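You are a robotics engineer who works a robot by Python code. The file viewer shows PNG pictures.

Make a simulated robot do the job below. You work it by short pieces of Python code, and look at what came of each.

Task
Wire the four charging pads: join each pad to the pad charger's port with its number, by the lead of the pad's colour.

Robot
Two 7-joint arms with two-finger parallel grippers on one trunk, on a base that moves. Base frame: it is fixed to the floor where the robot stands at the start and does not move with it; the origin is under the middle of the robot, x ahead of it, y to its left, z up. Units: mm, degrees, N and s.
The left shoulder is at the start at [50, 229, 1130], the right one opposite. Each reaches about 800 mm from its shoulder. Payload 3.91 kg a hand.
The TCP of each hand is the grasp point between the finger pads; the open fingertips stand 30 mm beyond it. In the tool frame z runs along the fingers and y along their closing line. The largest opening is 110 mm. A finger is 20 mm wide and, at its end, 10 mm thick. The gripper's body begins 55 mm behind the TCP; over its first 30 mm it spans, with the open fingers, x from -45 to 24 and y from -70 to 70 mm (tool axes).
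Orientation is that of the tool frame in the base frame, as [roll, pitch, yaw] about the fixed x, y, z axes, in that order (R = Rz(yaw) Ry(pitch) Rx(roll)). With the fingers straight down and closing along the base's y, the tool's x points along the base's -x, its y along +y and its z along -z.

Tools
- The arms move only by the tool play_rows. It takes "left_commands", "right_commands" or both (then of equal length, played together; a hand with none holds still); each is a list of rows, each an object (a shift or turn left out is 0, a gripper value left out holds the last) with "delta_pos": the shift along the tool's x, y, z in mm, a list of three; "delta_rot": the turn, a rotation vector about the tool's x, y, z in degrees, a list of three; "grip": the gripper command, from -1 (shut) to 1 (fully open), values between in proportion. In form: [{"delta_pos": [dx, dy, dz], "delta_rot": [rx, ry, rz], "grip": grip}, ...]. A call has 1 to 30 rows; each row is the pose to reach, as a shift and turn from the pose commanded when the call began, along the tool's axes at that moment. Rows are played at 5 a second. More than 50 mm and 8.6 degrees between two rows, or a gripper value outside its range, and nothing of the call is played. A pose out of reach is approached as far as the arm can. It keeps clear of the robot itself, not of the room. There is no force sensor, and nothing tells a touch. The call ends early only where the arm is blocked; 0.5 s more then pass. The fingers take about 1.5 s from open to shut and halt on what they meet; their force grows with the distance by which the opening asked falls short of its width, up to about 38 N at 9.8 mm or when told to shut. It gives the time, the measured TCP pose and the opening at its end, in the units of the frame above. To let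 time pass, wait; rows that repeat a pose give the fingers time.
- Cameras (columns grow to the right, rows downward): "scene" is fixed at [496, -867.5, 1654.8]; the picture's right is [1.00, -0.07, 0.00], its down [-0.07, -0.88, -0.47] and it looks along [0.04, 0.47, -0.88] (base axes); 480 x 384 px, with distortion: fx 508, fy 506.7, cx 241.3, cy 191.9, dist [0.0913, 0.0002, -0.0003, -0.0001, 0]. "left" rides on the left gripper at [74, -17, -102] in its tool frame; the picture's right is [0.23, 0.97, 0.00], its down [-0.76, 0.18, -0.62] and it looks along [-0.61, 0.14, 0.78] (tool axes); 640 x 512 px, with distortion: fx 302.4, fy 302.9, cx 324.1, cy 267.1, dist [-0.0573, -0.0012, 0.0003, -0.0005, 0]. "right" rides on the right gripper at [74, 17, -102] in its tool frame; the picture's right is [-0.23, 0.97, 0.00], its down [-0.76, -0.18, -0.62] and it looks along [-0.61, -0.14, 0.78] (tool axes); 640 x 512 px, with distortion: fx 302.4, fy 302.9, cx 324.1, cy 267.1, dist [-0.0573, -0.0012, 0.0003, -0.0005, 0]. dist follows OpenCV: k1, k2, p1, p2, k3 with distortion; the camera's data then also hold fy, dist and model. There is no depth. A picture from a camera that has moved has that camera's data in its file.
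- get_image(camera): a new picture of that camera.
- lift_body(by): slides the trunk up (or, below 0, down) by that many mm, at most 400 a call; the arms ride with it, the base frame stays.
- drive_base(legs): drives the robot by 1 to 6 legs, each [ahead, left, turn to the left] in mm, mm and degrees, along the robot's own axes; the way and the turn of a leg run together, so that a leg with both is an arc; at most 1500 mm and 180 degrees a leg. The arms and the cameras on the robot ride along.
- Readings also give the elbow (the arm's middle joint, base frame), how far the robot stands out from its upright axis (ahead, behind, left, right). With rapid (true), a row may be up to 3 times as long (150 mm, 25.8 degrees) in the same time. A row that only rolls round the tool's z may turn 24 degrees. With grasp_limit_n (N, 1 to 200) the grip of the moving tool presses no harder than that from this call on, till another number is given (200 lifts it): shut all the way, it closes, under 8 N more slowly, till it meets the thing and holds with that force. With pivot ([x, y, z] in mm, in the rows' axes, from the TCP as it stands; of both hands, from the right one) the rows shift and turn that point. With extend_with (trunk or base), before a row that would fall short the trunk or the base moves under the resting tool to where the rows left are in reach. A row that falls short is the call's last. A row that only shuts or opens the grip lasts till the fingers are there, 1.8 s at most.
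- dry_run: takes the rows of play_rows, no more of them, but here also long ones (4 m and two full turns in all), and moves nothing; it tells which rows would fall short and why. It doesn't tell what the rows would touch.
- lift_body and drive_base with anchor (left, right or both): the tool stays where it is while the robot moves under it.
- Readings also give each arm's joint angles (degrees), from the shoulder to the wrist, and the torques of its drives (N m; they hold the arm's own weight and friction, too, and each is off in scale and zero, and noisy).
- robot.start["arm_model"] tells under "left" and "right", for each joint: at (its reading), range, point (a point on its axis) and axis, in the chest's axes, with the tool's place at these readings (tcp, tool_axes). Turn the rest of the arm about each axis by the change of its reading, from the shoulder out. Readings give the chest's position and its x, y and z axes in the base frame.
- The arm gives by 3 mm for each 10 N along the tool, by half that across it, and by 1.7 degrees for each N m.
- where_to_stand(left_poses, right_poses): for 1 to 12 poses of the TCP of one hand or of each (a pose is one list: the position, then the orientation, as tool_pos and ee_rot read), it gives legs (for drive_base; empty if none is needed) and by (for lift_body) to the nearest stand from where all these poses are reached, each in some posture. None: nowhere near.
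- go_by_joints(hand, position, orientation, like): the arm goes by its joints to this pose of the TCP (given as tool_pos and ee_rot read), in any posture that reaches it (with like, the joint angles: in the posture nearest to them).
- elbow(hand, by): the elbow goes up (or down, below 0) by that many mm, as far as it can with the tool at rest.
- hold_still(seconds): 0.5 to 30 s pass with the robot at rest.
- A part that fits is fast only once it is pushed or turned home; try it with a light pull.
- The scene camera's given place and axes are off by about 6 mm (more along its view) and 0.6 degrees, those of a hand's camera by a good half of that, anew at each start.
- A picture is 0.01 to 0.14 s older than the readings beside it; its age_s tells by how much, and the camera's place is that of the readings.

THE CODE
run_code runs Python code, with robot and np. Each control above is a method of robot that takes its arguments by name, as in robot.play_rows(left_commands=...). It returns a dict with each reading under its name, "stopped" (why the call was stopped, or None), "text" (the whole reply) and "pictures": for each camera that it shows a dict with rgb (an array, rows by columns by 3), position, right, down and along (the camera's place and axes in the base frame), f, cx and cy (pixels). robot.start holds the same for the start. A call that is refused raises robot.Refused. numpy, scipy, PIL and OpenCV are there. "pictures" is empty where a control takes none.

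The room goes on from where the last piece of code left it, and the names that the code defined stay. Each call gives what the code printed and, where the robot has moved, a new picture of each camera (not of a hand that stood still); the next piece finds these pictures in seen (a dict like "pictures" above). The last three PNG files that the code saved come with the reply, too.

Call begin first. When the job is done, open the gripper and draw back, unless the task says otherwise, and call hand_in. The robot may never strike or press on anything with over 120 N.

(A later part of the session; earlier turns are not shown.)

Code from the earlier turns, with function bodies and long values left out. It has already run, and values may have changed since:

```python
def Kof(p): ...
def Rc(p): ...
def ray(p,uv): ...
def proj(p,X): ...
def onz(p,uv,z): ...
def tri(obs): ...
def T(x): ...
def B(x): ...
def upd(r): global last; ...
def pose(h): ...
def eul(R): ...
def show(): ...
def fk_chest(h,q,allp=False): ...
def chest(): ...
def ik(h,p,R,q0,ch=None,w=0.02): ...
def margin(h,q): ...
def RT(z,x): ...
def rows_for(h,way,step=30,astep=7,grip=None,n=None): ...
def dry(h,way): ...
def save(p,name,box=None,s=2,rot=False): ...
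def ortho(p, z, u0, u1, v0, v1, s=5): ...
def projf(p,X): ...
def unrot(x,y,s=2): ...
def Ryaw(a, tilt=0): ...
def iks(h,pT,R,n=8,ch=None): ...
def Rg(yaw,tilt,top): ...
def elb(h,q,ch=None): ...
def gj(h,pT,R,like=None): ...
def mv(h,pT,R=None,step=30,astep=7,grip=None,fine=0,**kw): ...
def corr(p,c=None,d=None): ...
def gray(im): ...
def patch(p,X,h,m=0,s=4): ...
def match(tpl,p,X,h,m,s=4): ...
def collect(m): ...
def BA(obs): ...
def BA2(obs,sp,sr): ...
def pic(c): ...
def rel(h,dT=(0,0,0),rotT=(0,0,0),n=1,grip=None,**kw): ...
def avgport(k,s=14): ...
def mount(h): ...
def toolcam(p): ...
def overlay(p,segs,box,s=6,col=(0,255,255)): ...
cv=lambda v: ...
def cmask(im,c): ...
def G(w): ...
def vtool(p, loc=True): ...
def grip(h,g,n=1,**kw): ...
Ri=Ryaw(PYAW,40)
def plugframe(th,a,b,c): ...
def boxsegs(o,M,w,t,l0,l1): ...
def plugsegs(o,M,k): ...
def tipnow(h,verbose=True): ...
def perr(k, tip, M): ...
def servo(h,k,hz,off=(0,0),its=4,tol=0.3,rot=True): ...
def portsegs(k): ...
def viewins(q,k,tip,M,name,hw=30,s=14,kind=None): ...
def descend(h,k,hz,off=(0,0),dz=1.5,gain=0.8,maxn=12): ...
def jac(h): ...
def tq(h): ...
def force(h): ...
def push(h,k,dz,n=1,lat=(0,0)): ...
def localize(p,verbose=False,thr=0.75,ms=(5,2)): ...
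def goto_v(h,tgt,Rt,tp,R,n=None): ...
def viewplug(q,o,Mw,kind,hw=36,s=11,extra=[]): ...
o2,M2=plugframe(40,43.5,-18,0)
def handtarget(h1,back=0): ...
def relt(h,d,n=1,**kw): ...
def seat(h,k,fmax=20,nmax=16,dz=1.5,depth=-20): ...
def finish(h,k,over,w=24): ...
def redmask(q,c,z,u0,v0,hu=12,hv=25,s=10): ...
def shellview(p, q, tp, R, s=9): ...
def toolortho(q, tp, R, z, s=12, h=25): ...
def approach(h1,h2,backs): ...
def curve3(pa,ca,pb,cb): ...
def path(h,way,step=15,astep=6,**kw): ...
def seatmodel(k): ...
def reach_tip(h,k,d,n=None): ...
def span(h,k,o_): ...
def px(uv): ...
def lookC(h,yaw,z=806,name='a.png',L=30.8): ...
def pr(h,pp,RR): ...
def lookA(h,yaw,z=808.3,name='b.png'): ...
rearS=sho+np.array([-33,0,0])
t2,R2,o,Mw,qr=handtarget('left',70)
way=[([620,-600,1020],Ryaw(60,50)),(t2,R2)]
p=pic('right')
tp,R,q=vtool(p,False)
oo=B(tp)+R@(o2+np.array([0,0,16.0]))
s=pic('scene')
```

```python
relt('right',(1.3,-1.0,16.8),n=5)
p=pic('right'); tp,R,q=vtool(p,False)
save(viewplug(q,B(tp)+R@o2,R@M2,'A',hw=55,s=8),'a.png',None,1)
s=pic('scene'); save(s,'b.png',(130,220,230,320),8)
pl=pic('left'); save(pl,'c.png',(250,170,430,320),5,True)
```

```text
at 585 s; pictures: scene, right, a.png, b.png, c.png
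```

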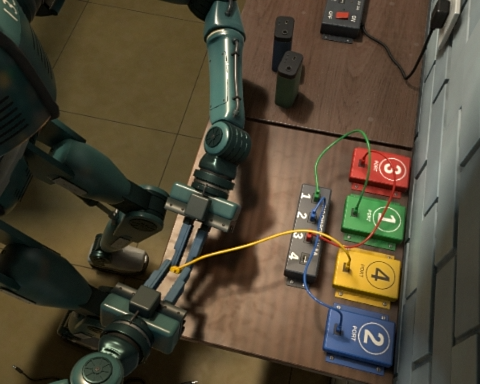

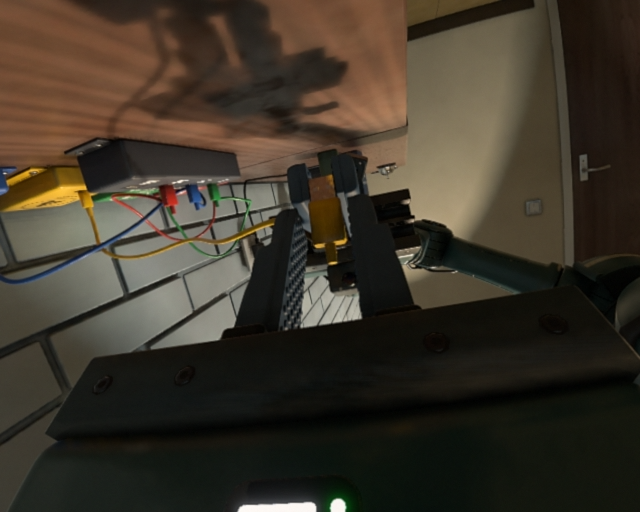

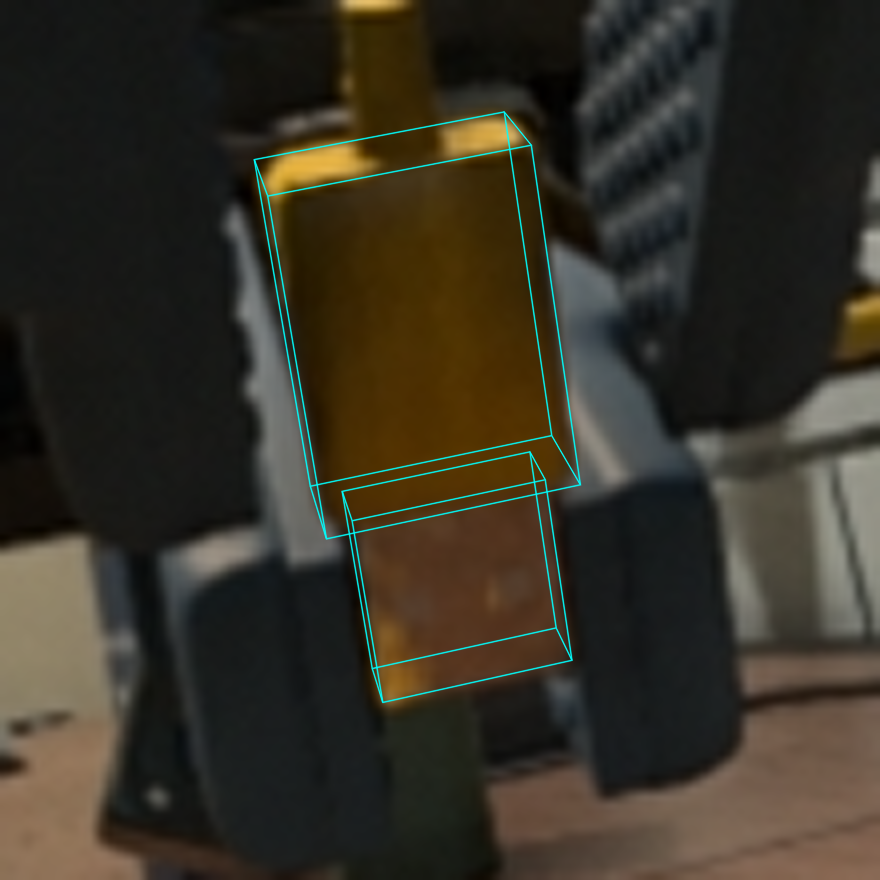

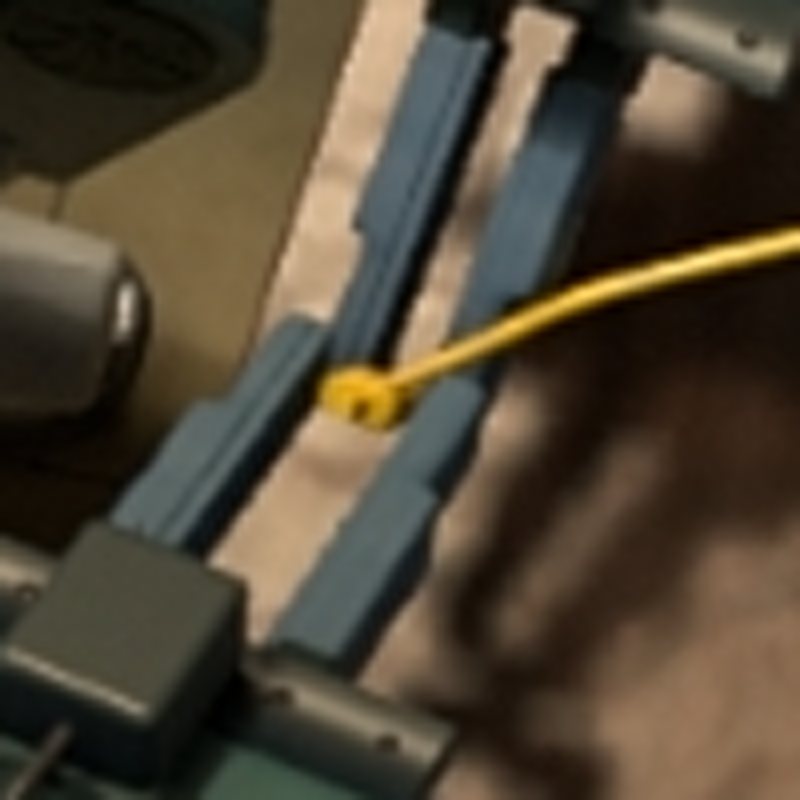

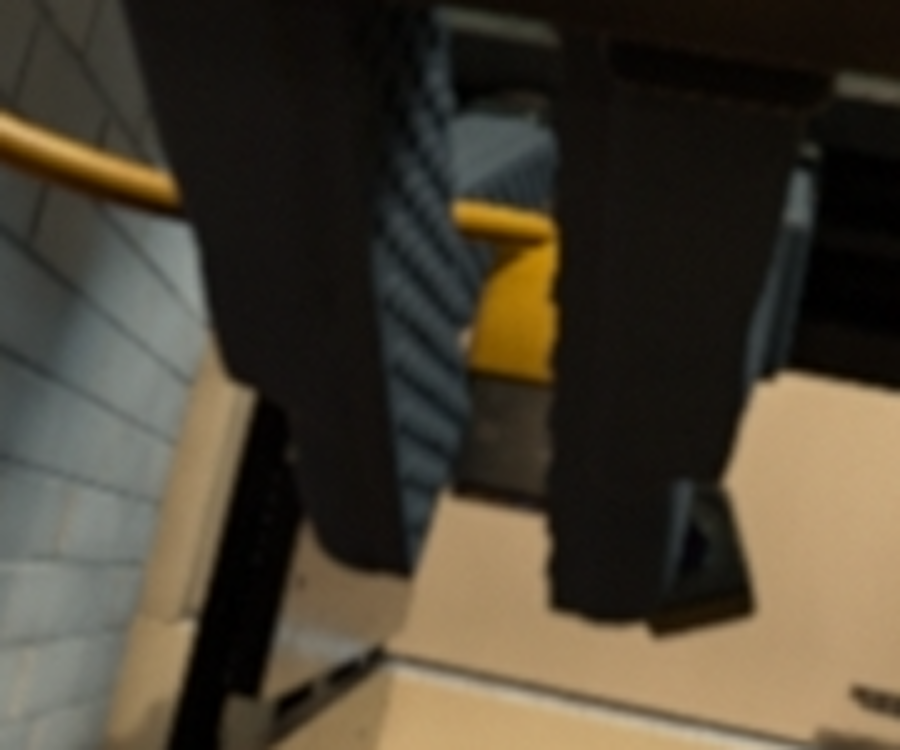

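```python
grip('right',G(18),2)
grip('right',-1,2)
show()
p=pic('right'); tp,R,q=vtool(p,False)
save(viewplug(q,B(tp)+R@o2,R@M2,'A',hw=55,s=8),'a.png',None,1)
s=pic('scene'); save(s,'b.png',(130,220,230,320),8)
```

```text
left T [ 577.38 -398.68  880.6 ] z [-0.15 -0.89 -0.43] x [ 0.07  0.42 -0.9 ] w 11.6 q [65.5, 24.3, -91.0, 98.2, 116.3, -29.3, -57.3] elb [ 512.98   50.05 1011.1 ]
right T [ 566.86 -456.47  903.  ] z [ 0.16  0.9  -0.41] x [-0.07 -0.41 -0.91] w 14.3 q [67.8, 77.4, -96.3, 119.8, 148.7, -30.9, -91.1] elb [ 333.36 -816.42 1095.8 ]
base [101.0, -336.7, -17.0] chest [ 200.45 -288.28 1129.8 ] t 587.0
at 587 s; pictures: scene, right, a.png, b.png
```

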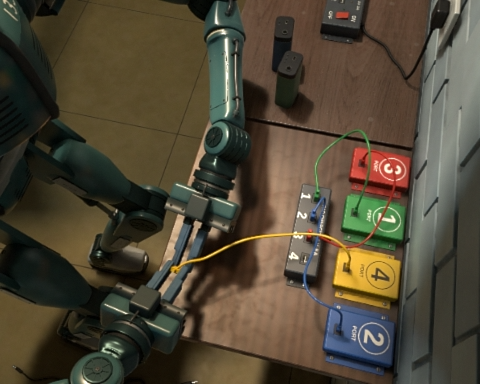

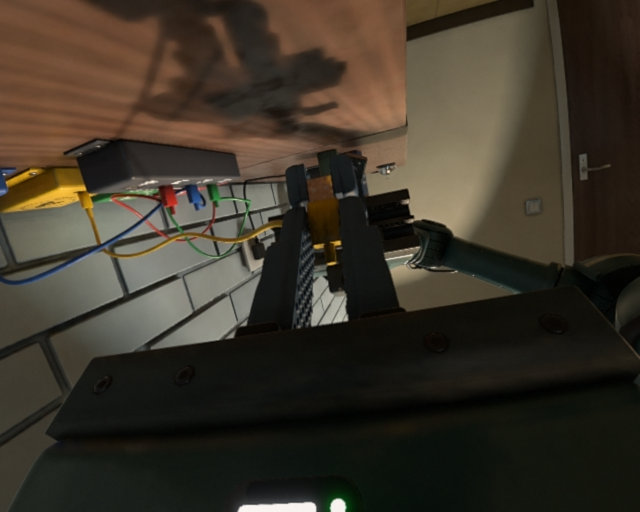

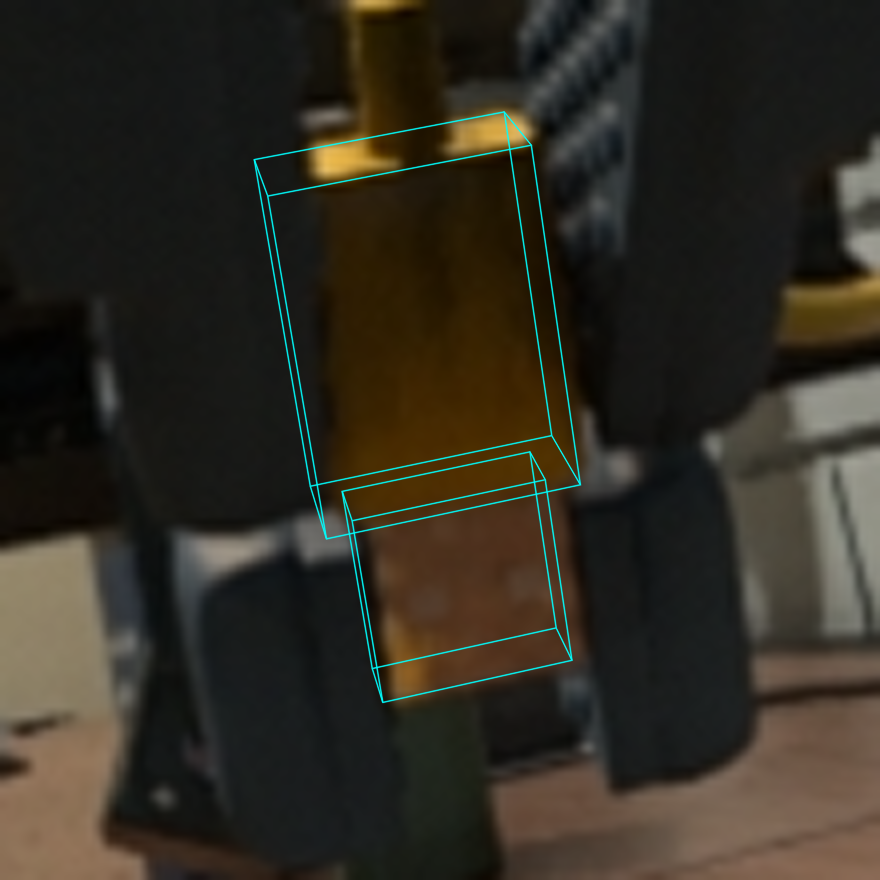

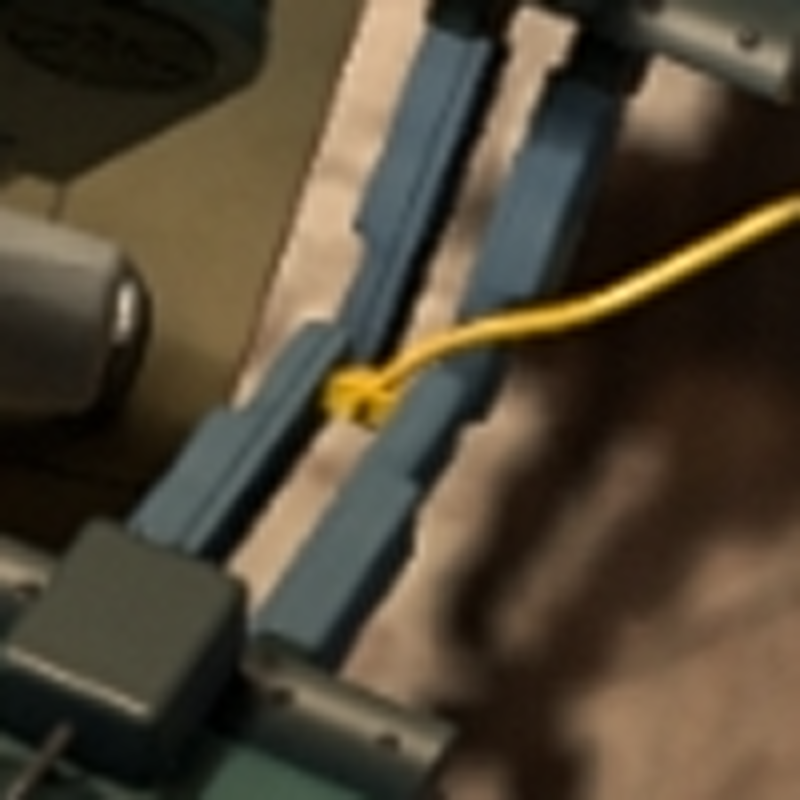

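```python
grip('left',G(24),3)
rel('left',(5,28,0),n=4)
rel('left',(5,60,15),n=4)
show()
p=pic('right'); tp,R,q=vtool(p,False)
save(viewplug(q,B(tp)+R@o2,R@M2,'A',hw=55,s=8),'a.png',None,1)
s=pic('scene'); save(s,'b.png',(120,140,400,384),4)
pl=pic('left'); save(pl,'c.png',(220,100,460,320),4,True)
```

```text
left T [ 584.81 -311.66  897.9 ] z [-0.16 -0.89 -0.42] x [ 0.07  0.42 -0.91] w 24.1 q [63.8, 39.0, -84.8, 104.9, 123.4, -38.0, -65.0] elb [ 474.94  120.03 1016.1 ]
right T [ 567.42 -456.92  903.4 ] z [ 0.16  0.9  -0.41] x [-0.07 -0.41 -0.91] w 14.3 q [74.1, 77.7, -102.2, 120.4, 150.4, -30.4, -91.8] elb [ 334.49 -817.63 1098.2 ]
base [101.0, -336.7, -17.0] chest [ 200.95 -288.54 1125.7 ] t 590.6
at 591 s; pictures: scene, left, a.png, b.png, c.png
```

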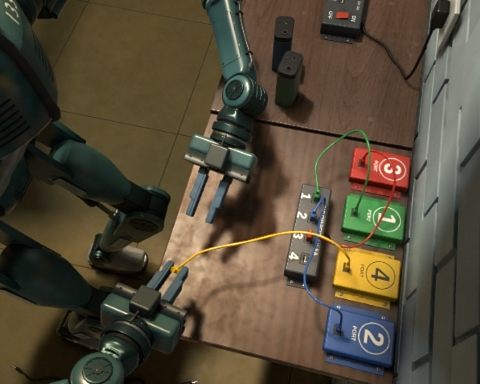

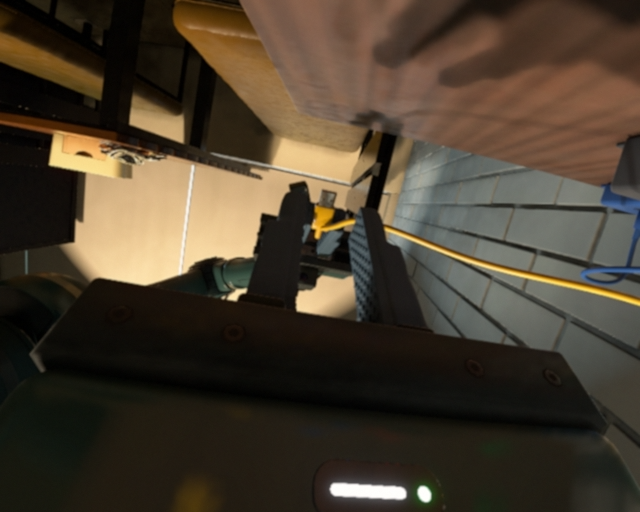

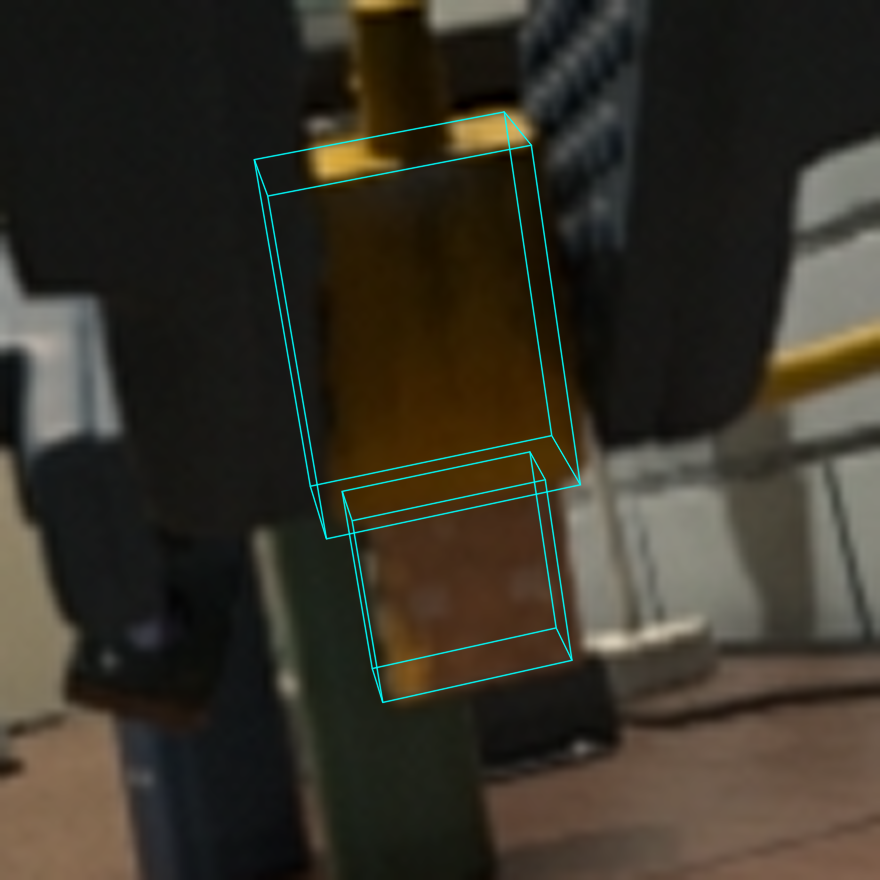

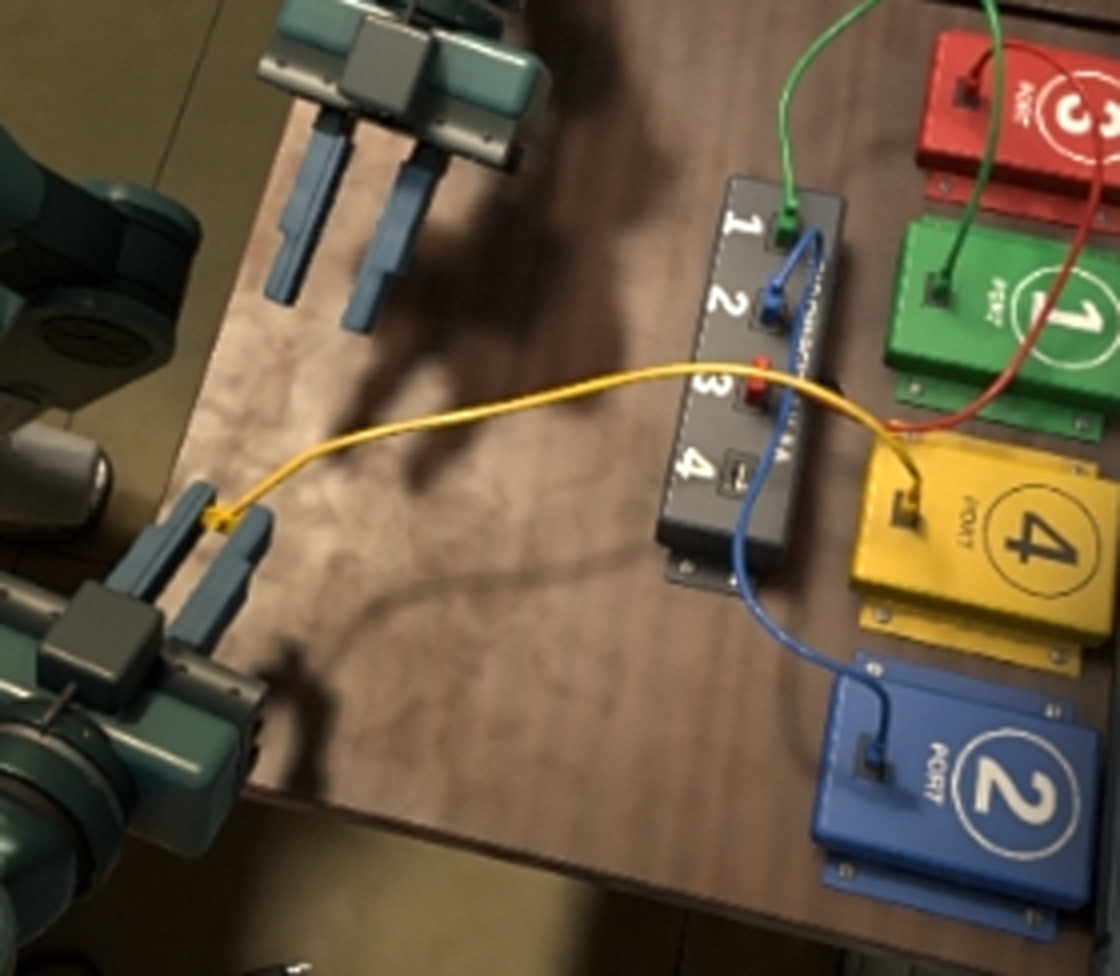

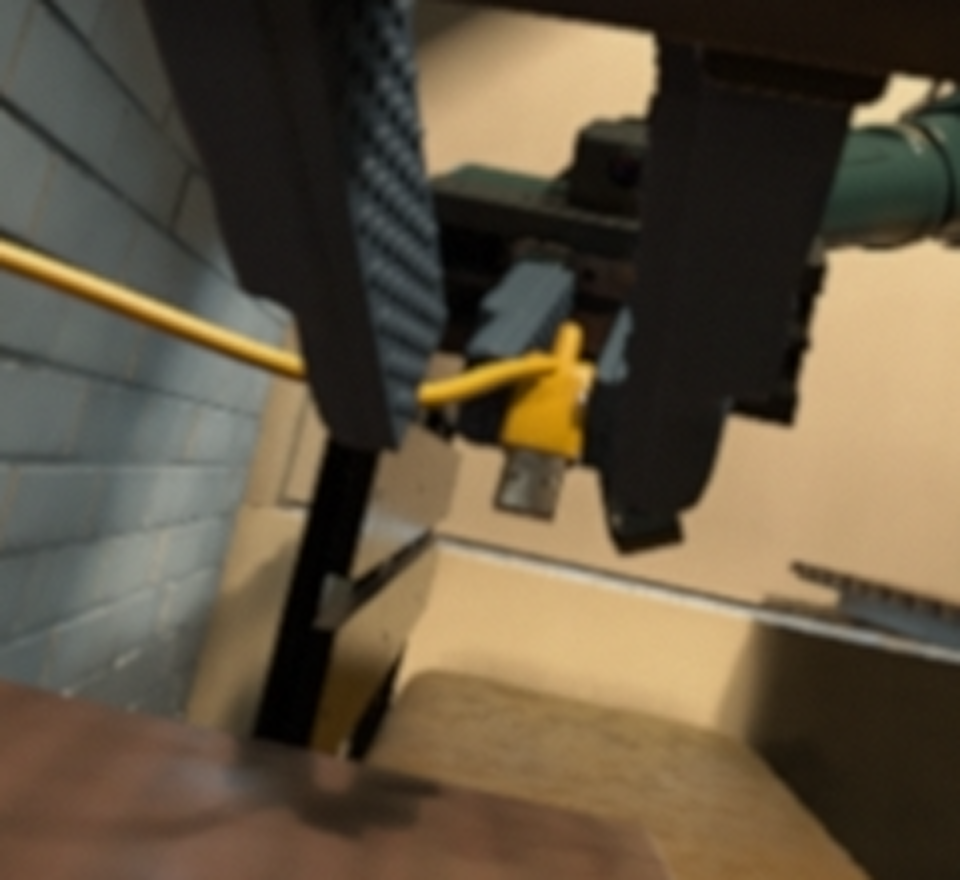

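```python
grip('left',G(75),2)
way=[([575,-455,915],Ryaw(45,52)),([578,-445,912],Ri)]
print(dry('right',way))
path('right',way,step=15,astep=6)
show()
pl=pic('left'); ql=corr(pl)
tpr,Rr=pose('right')[:2]
tipo,tipM=plugframe(40,43.3,-18,-0.6)
save(viewplug(ql,tpr+Rr@tipo,Rr@tipM,'A',hw=50,s=10,extra=[(tpr+Rr@np.array(a,float),tpr+Rr@np.array(b,float)) for y in (7.2,17.2) for a,b in (([10,y,0],[10,y,30]),([10,y,30],[-10,y,30]),([-10,y,30],[-10,y,0]))]),'a.png',None,1)
s=pic('scene'); save(s,'b.png',(120,140,400,384),4)
```

```text
right hand would fall short: row 2 (row 2: joint 4 at its end (1 is at the shoulder); short by 8.0 mm and 35.0 degrees; another posture of the arm reaches the last pose; with extend_with the robot looks for a place from which the rows are in reach)
left T [ 583.96 -311.62  896.9 ] z [-0.16 -0.89 -0.43] x [ 0.07  0.42 -0.9 ] w 74.9 q [63.8, 39.0, -84.9, 105.0, 122.9, -37.9, -65.0] elb [ 474.98  120.56 1016.8 ]
right T [ 578.55 -452.34  912.5 ] z [ 0.62  0.43 -0.66] x [-0.55 -0.36 -0.75] w 14.3 q [81.2, 73.6, -105.3, 143.9, 27.0, -44.7, 61.1] elb [ 360.03 -809.53 1104.8 ]
base [101.0, -336.7, -17.0] chest [ 200.99 -288.32 1125.7 ] t 594.3
at 594 s; pictures: scene, right, left, a.png, b.png
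```

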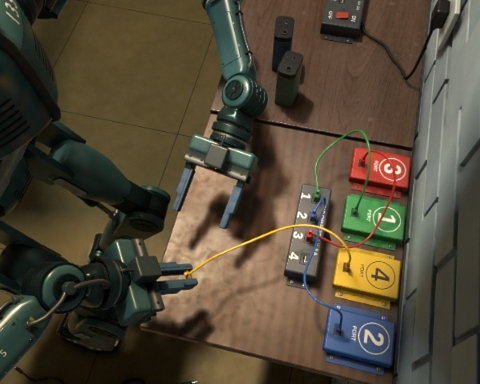

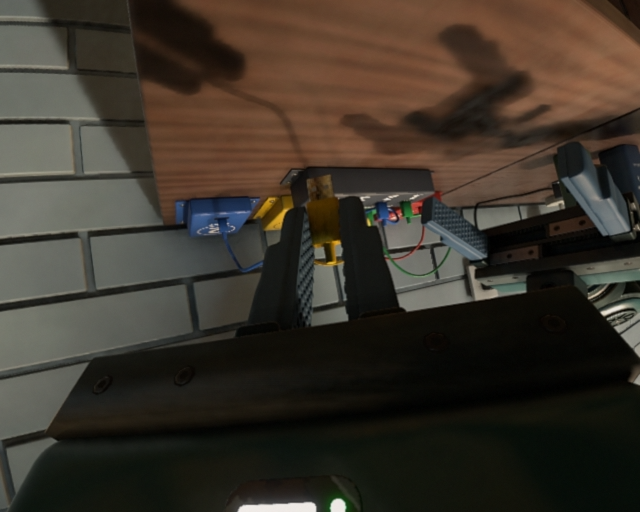

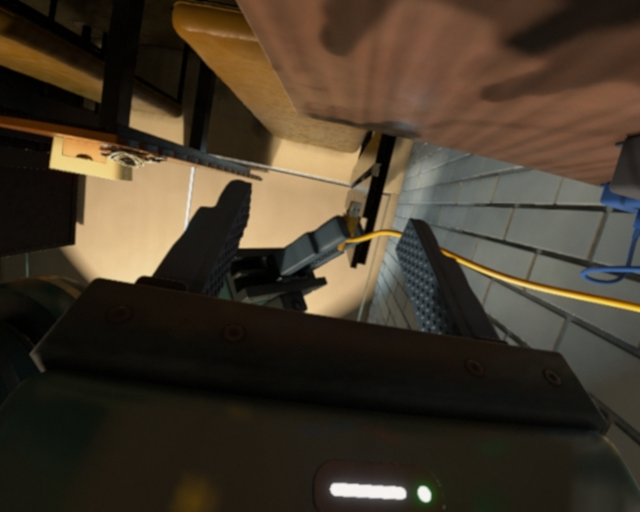

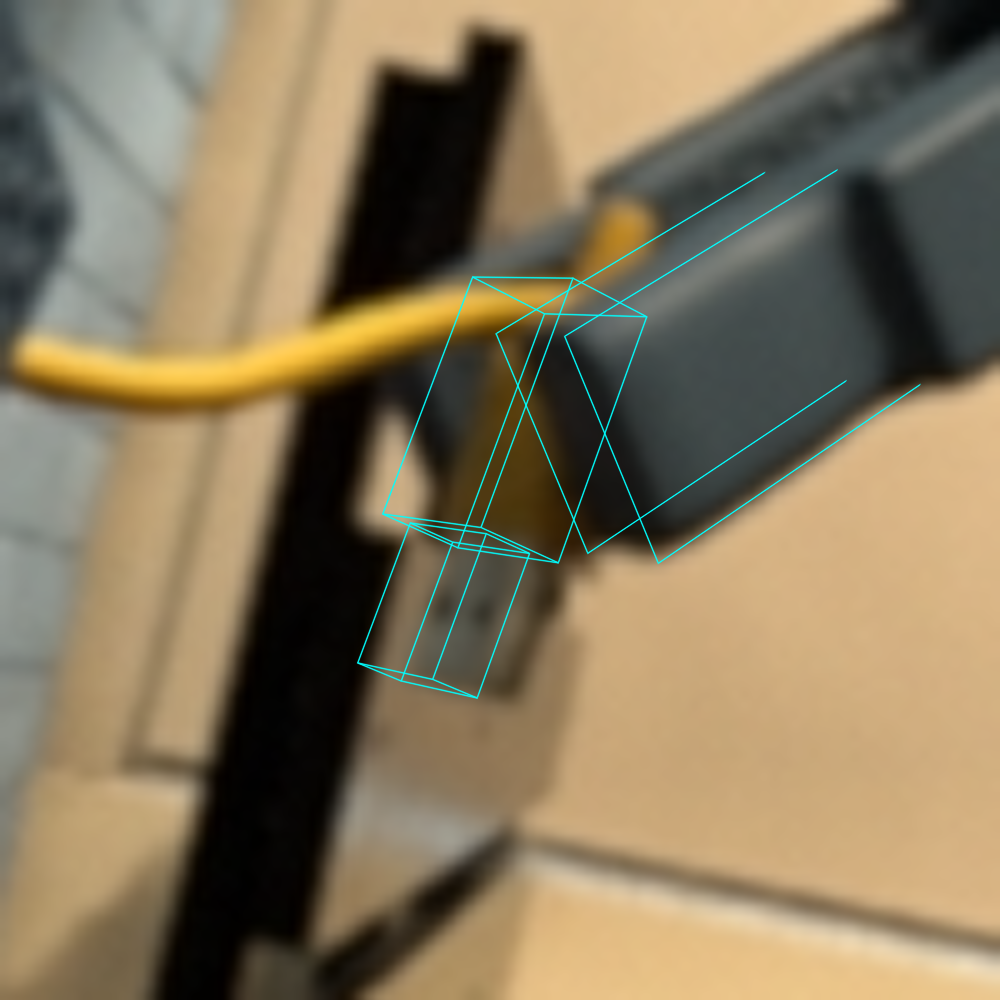

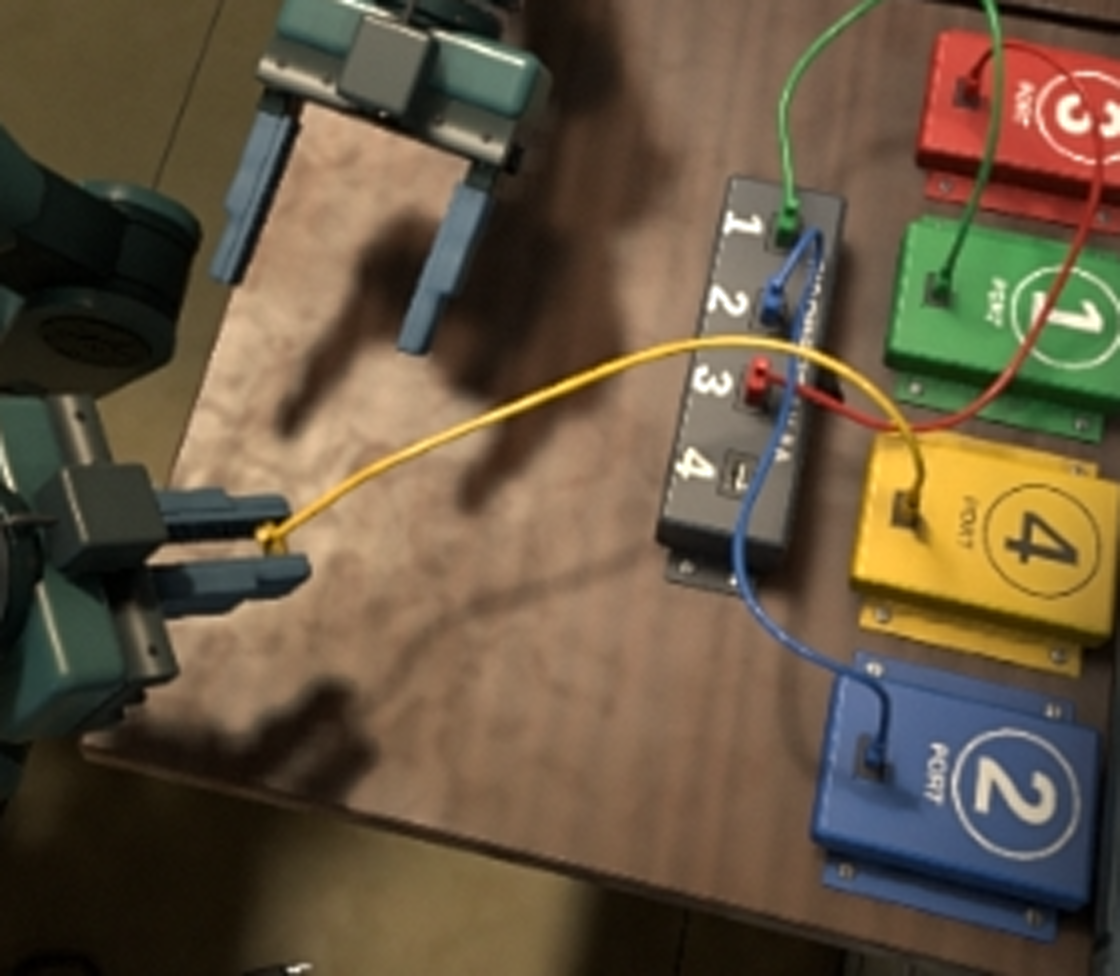

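```python
way=[([620,-455,915],Ryaw(30,48)),([665,-450,912],Ri)]
r=dry('right',way); print(r)
if 'every row' in r:
    path('right',way,step=15,astep=6)
    mv('left',[625,-290,897],Ryaw(-80,65),step=15)
show()
def sideview(name='a.png',hw=45,s_=11):
    pl=pic('left'); ql=corr(pl)
    tpr,Rr=pose('right')[:2]
    save(viewplug(ql,tpr+Rr@tipo,Rr@tipM,'A',hw=hw,s=s_,extra=[(tpr+Rr@np.array(a,float),tpr+Rr@np.array(b,float)) for y in (7.2,17.2) for a,b in (([10,y,0],[10,y,30]),([10,y,30],[-10,y,30]),([-10,y,30],[-10,y,0]))]),name,None,1)
sideview()
s=pic('scene'); save(s,'b.png',(120,140,400,384),4)
```

```text
every row is in reach
left T [ 626.75 -290.07  898.3 ] z [ 0.16 -0.89 -0.42] x [-0.07  0.41 -0.91] w 74.9 q [69.1, 43.8, -94.3, 109.2, 110.0, -16.9, -44.7] elb [ 468.59  142.04 1049.3 ]
right T [ 665.04 -451.13  910.3 ] z [ 0.64 -0.   -0.77] x [-0.77  0.01 -0.64] w 14.3 q [81.0, 49.5, -96.5, 126.9, 37.3, -77.6, 86.5] elb [ 467.94 -742.25 1098.9 ]
base [101.0, -336.7, -17.0] chest [ 200.39 -288.41 1133.2 ] t 597.9
at 598 s; pictures: scene, right, left, a.png, b.png
```

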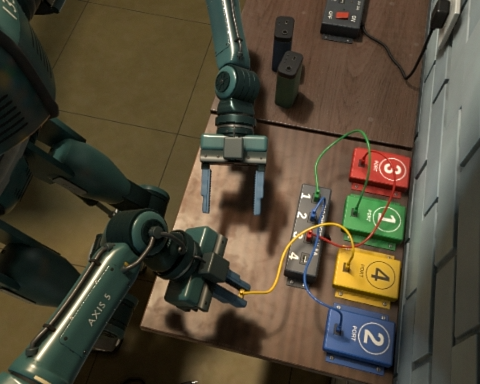

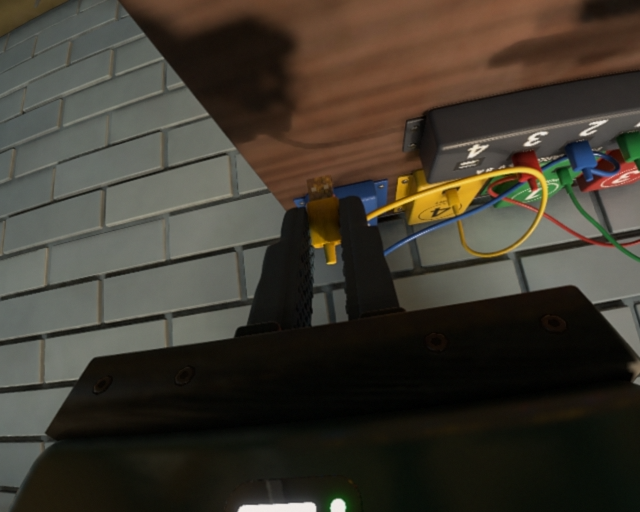

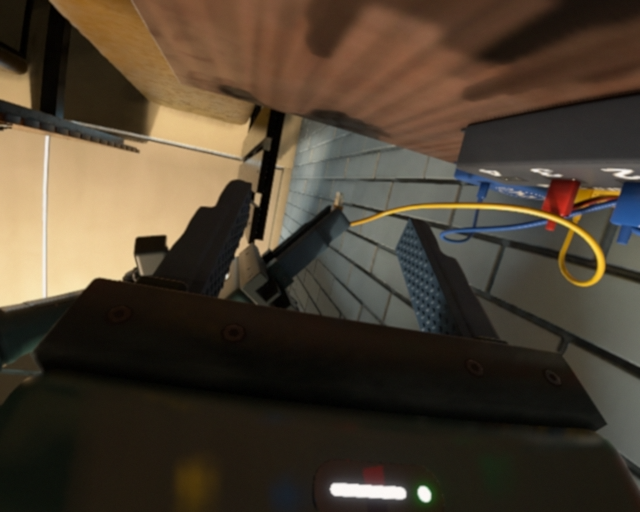

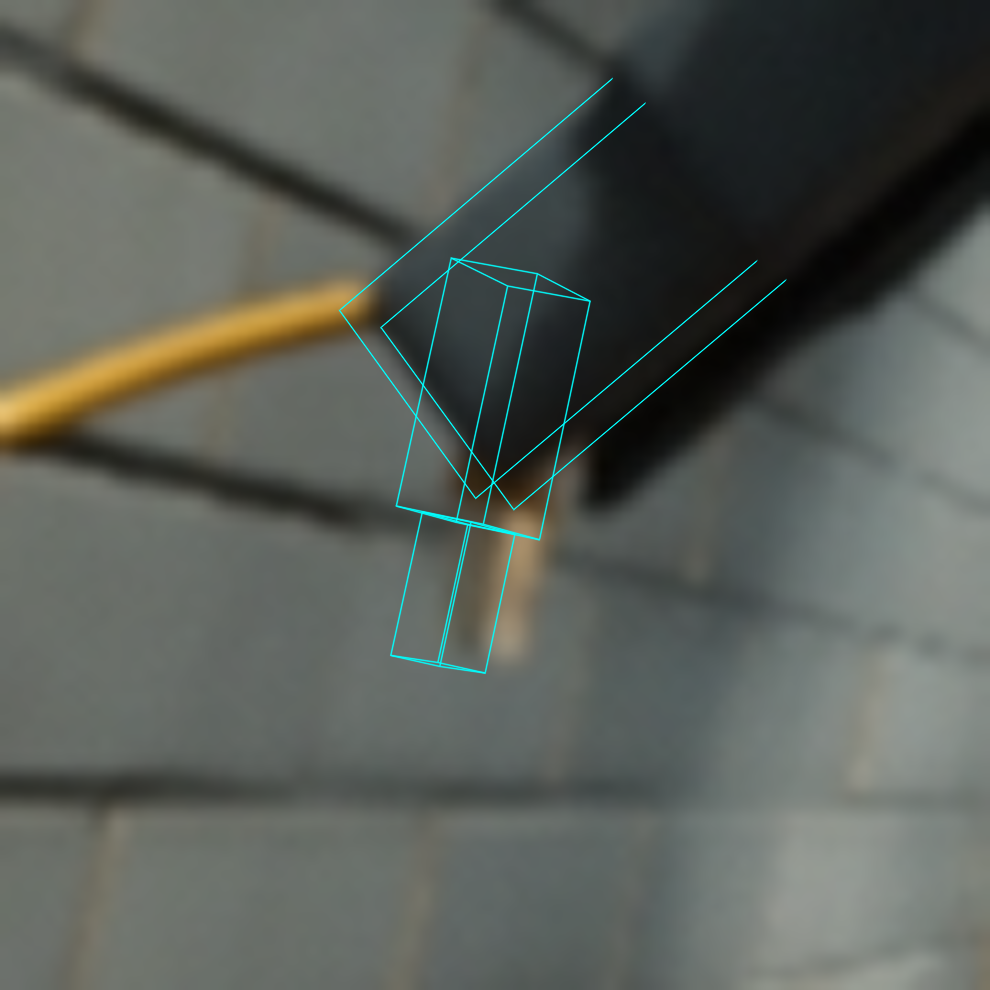

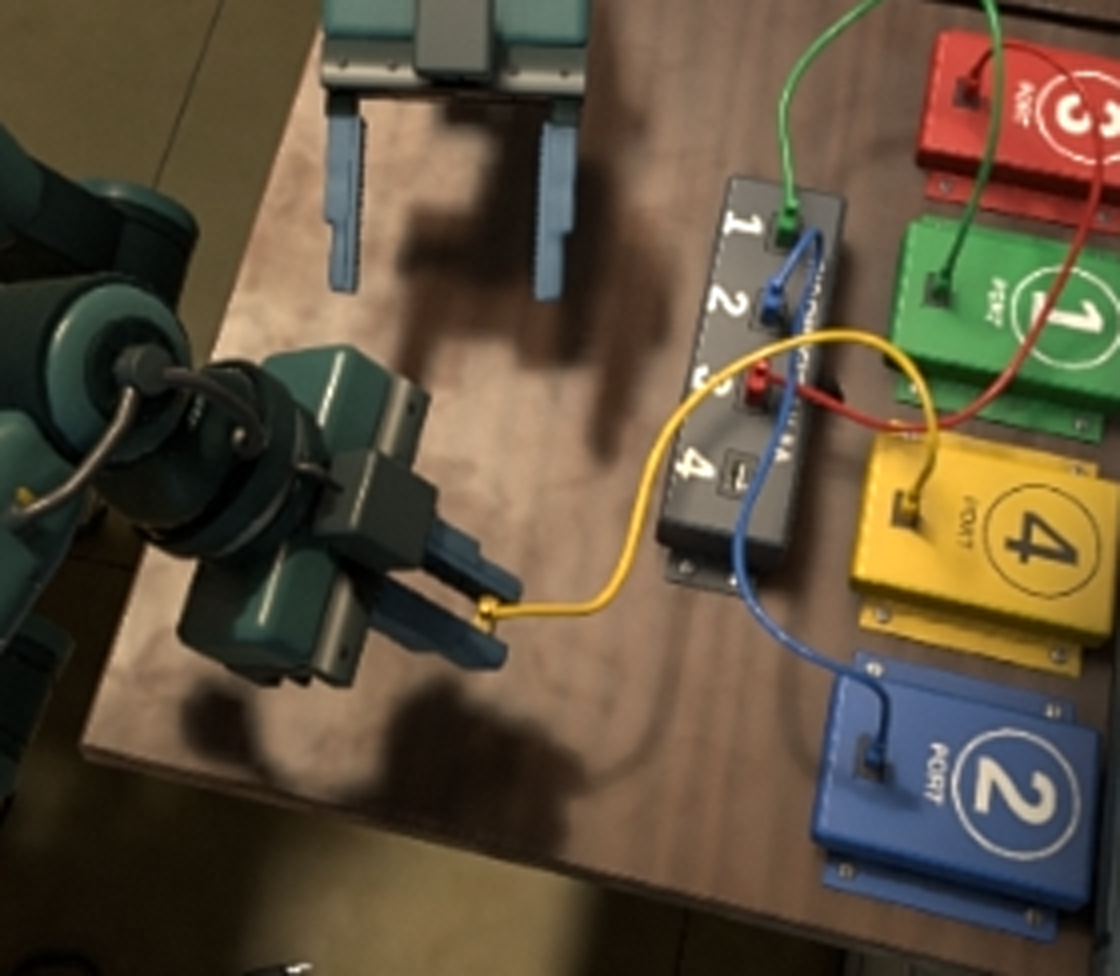

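```python
way=[([610,-240,990],Ryaw(-70,55)),([620,-100,1070],Ryaw(-55,45)),([641,60,1090],Ryaw(-40,40))]
r=dry('left',way); print(r)
if 'every row' in r:
    grip('left',G(30),1)
    path('left',way,step=35,astep=7)
mv('right',[690,-400,925],Ri,step=15)
mv('right',[715,-365,925],Ri,step=12)
show()
p=pic('right'); save(p,'a.png',(100,40,640,360),2,True)
s=pic('scene'); save(s,'b.png',(200,110,440,384),4)
```

```text
every row is in reach
left T [ 643.52   57.89 1088.2 ] z [ 0.49 -0.41 -0.77] x [-0.59  0.5  -0.64] w 30.4 q [111.5, 86.3, -94.6, 112.4, 107.4, -66.5, -14.5] elb [ 281.96  248.49 1156.3 ]
right T [ 714.6  -364.28  924.9 ] z [ 0.64 -0.01 -0.77] x [-0.77  0.01 -0.64] w 14.3 q [81.3, 30.3, -93.4, 110.7, 40.2, -81.4, 86.8] elb [ 528.88 -655.89 1098.7 ]
base [101.0, -336.7, -17.0] chest [ 200.59 -289.39 1141.6 ] t 604.6
at 605 s; pictures: scene, right, left, a.png, b.png
```

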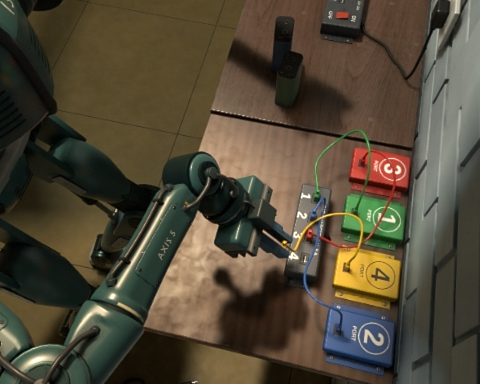

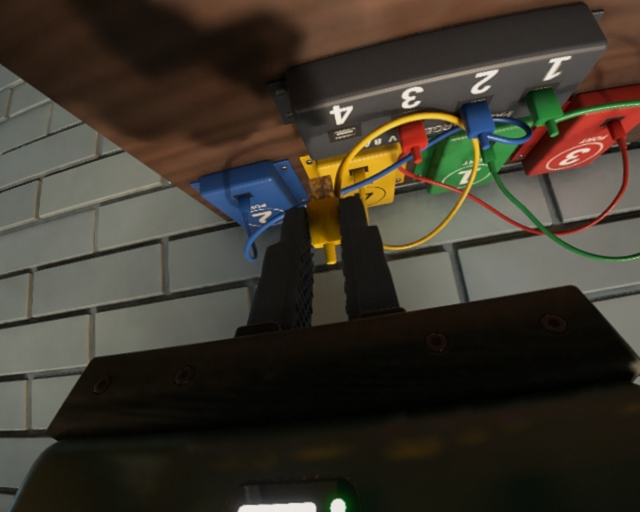

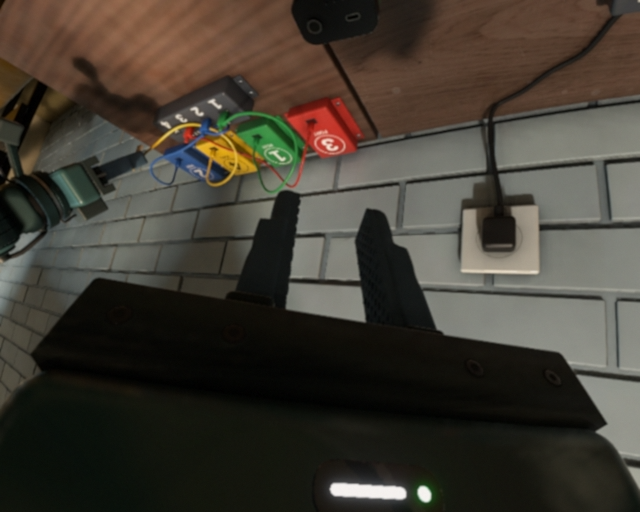

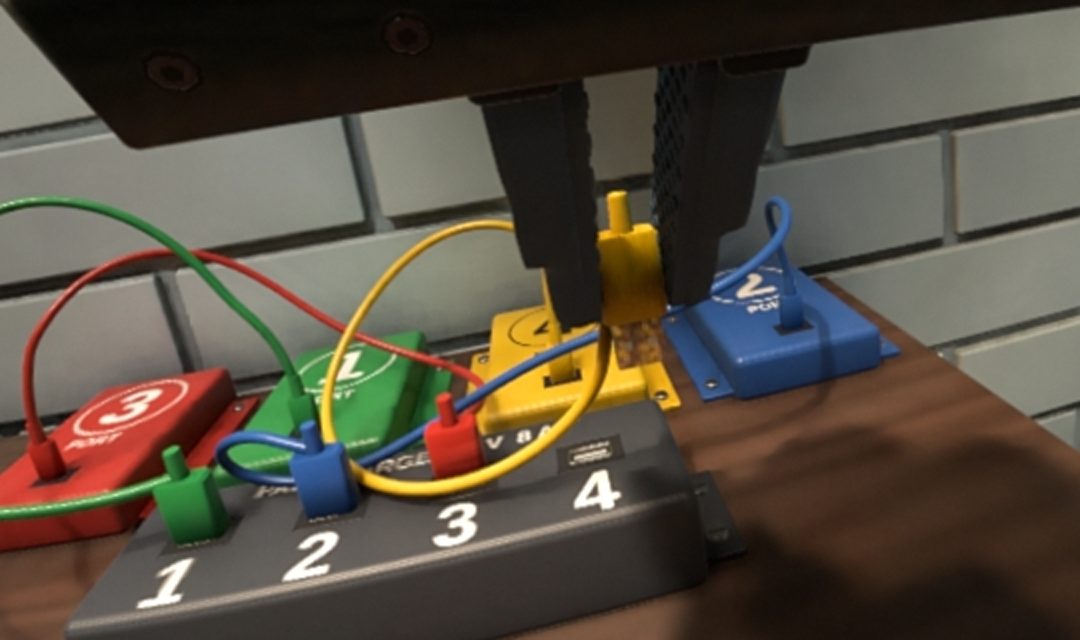

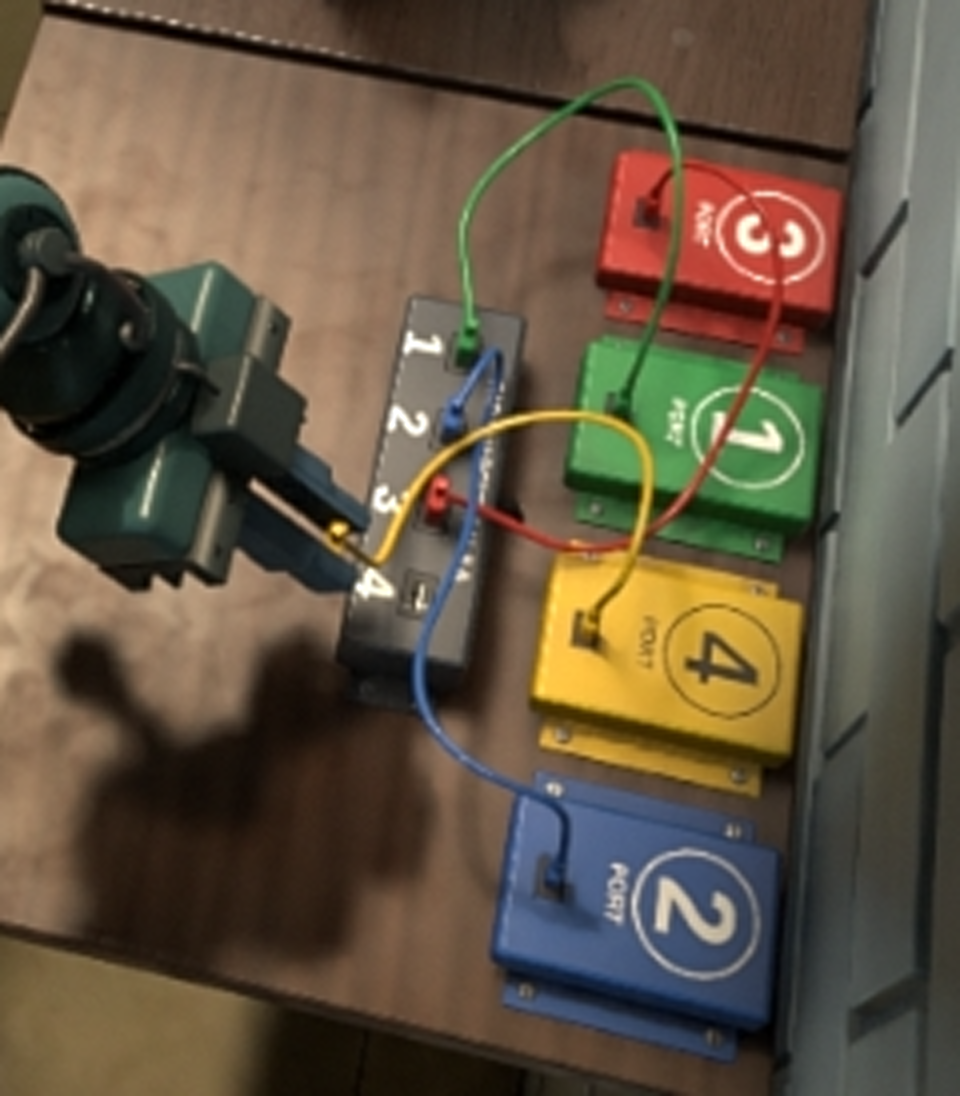

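```python
mv('right',[722,-345,975],Ri,step=15)
mv('right',[765,-320,975],Ri,step=12)
show()
p=pic('right'); save(p,'a.png',(100,0,640,360),2,True)
s=pic('scene'); save(s,'b.png',(200,110,440,384),4)
pl=pic('left'); save(pl,'c.png',(80,60,380,240),4,True)
```

```text
left T [ 643.52   57.89 1088.  ] z [ 0.49 -0.41 -0.77] x [-0.59  0.5  -0.64] w 30.4 q [112.0, 86.1, -94.5, 112.2, 107.6, -67.0, -14.4] elb [ 284.96  252.59 1152.9 ]
right T [ 764.8  -319.82  974.7 ] z [ 0.64 -0.01 -0.77] x [-0.77  0.01 -0.64] w 14.3 q [86.1, 20.4, -88.1, 95.8, 47.5, -82.0, 78.7] elb [ 548.83 -603.71 1118.1 ]
base [101.0, -336.7, -17.0] chest [ 200.95 -288.54 1137.9 ] t 607.4
at 607 s; pictures: scene, right, a.png, b.png, c.png
```

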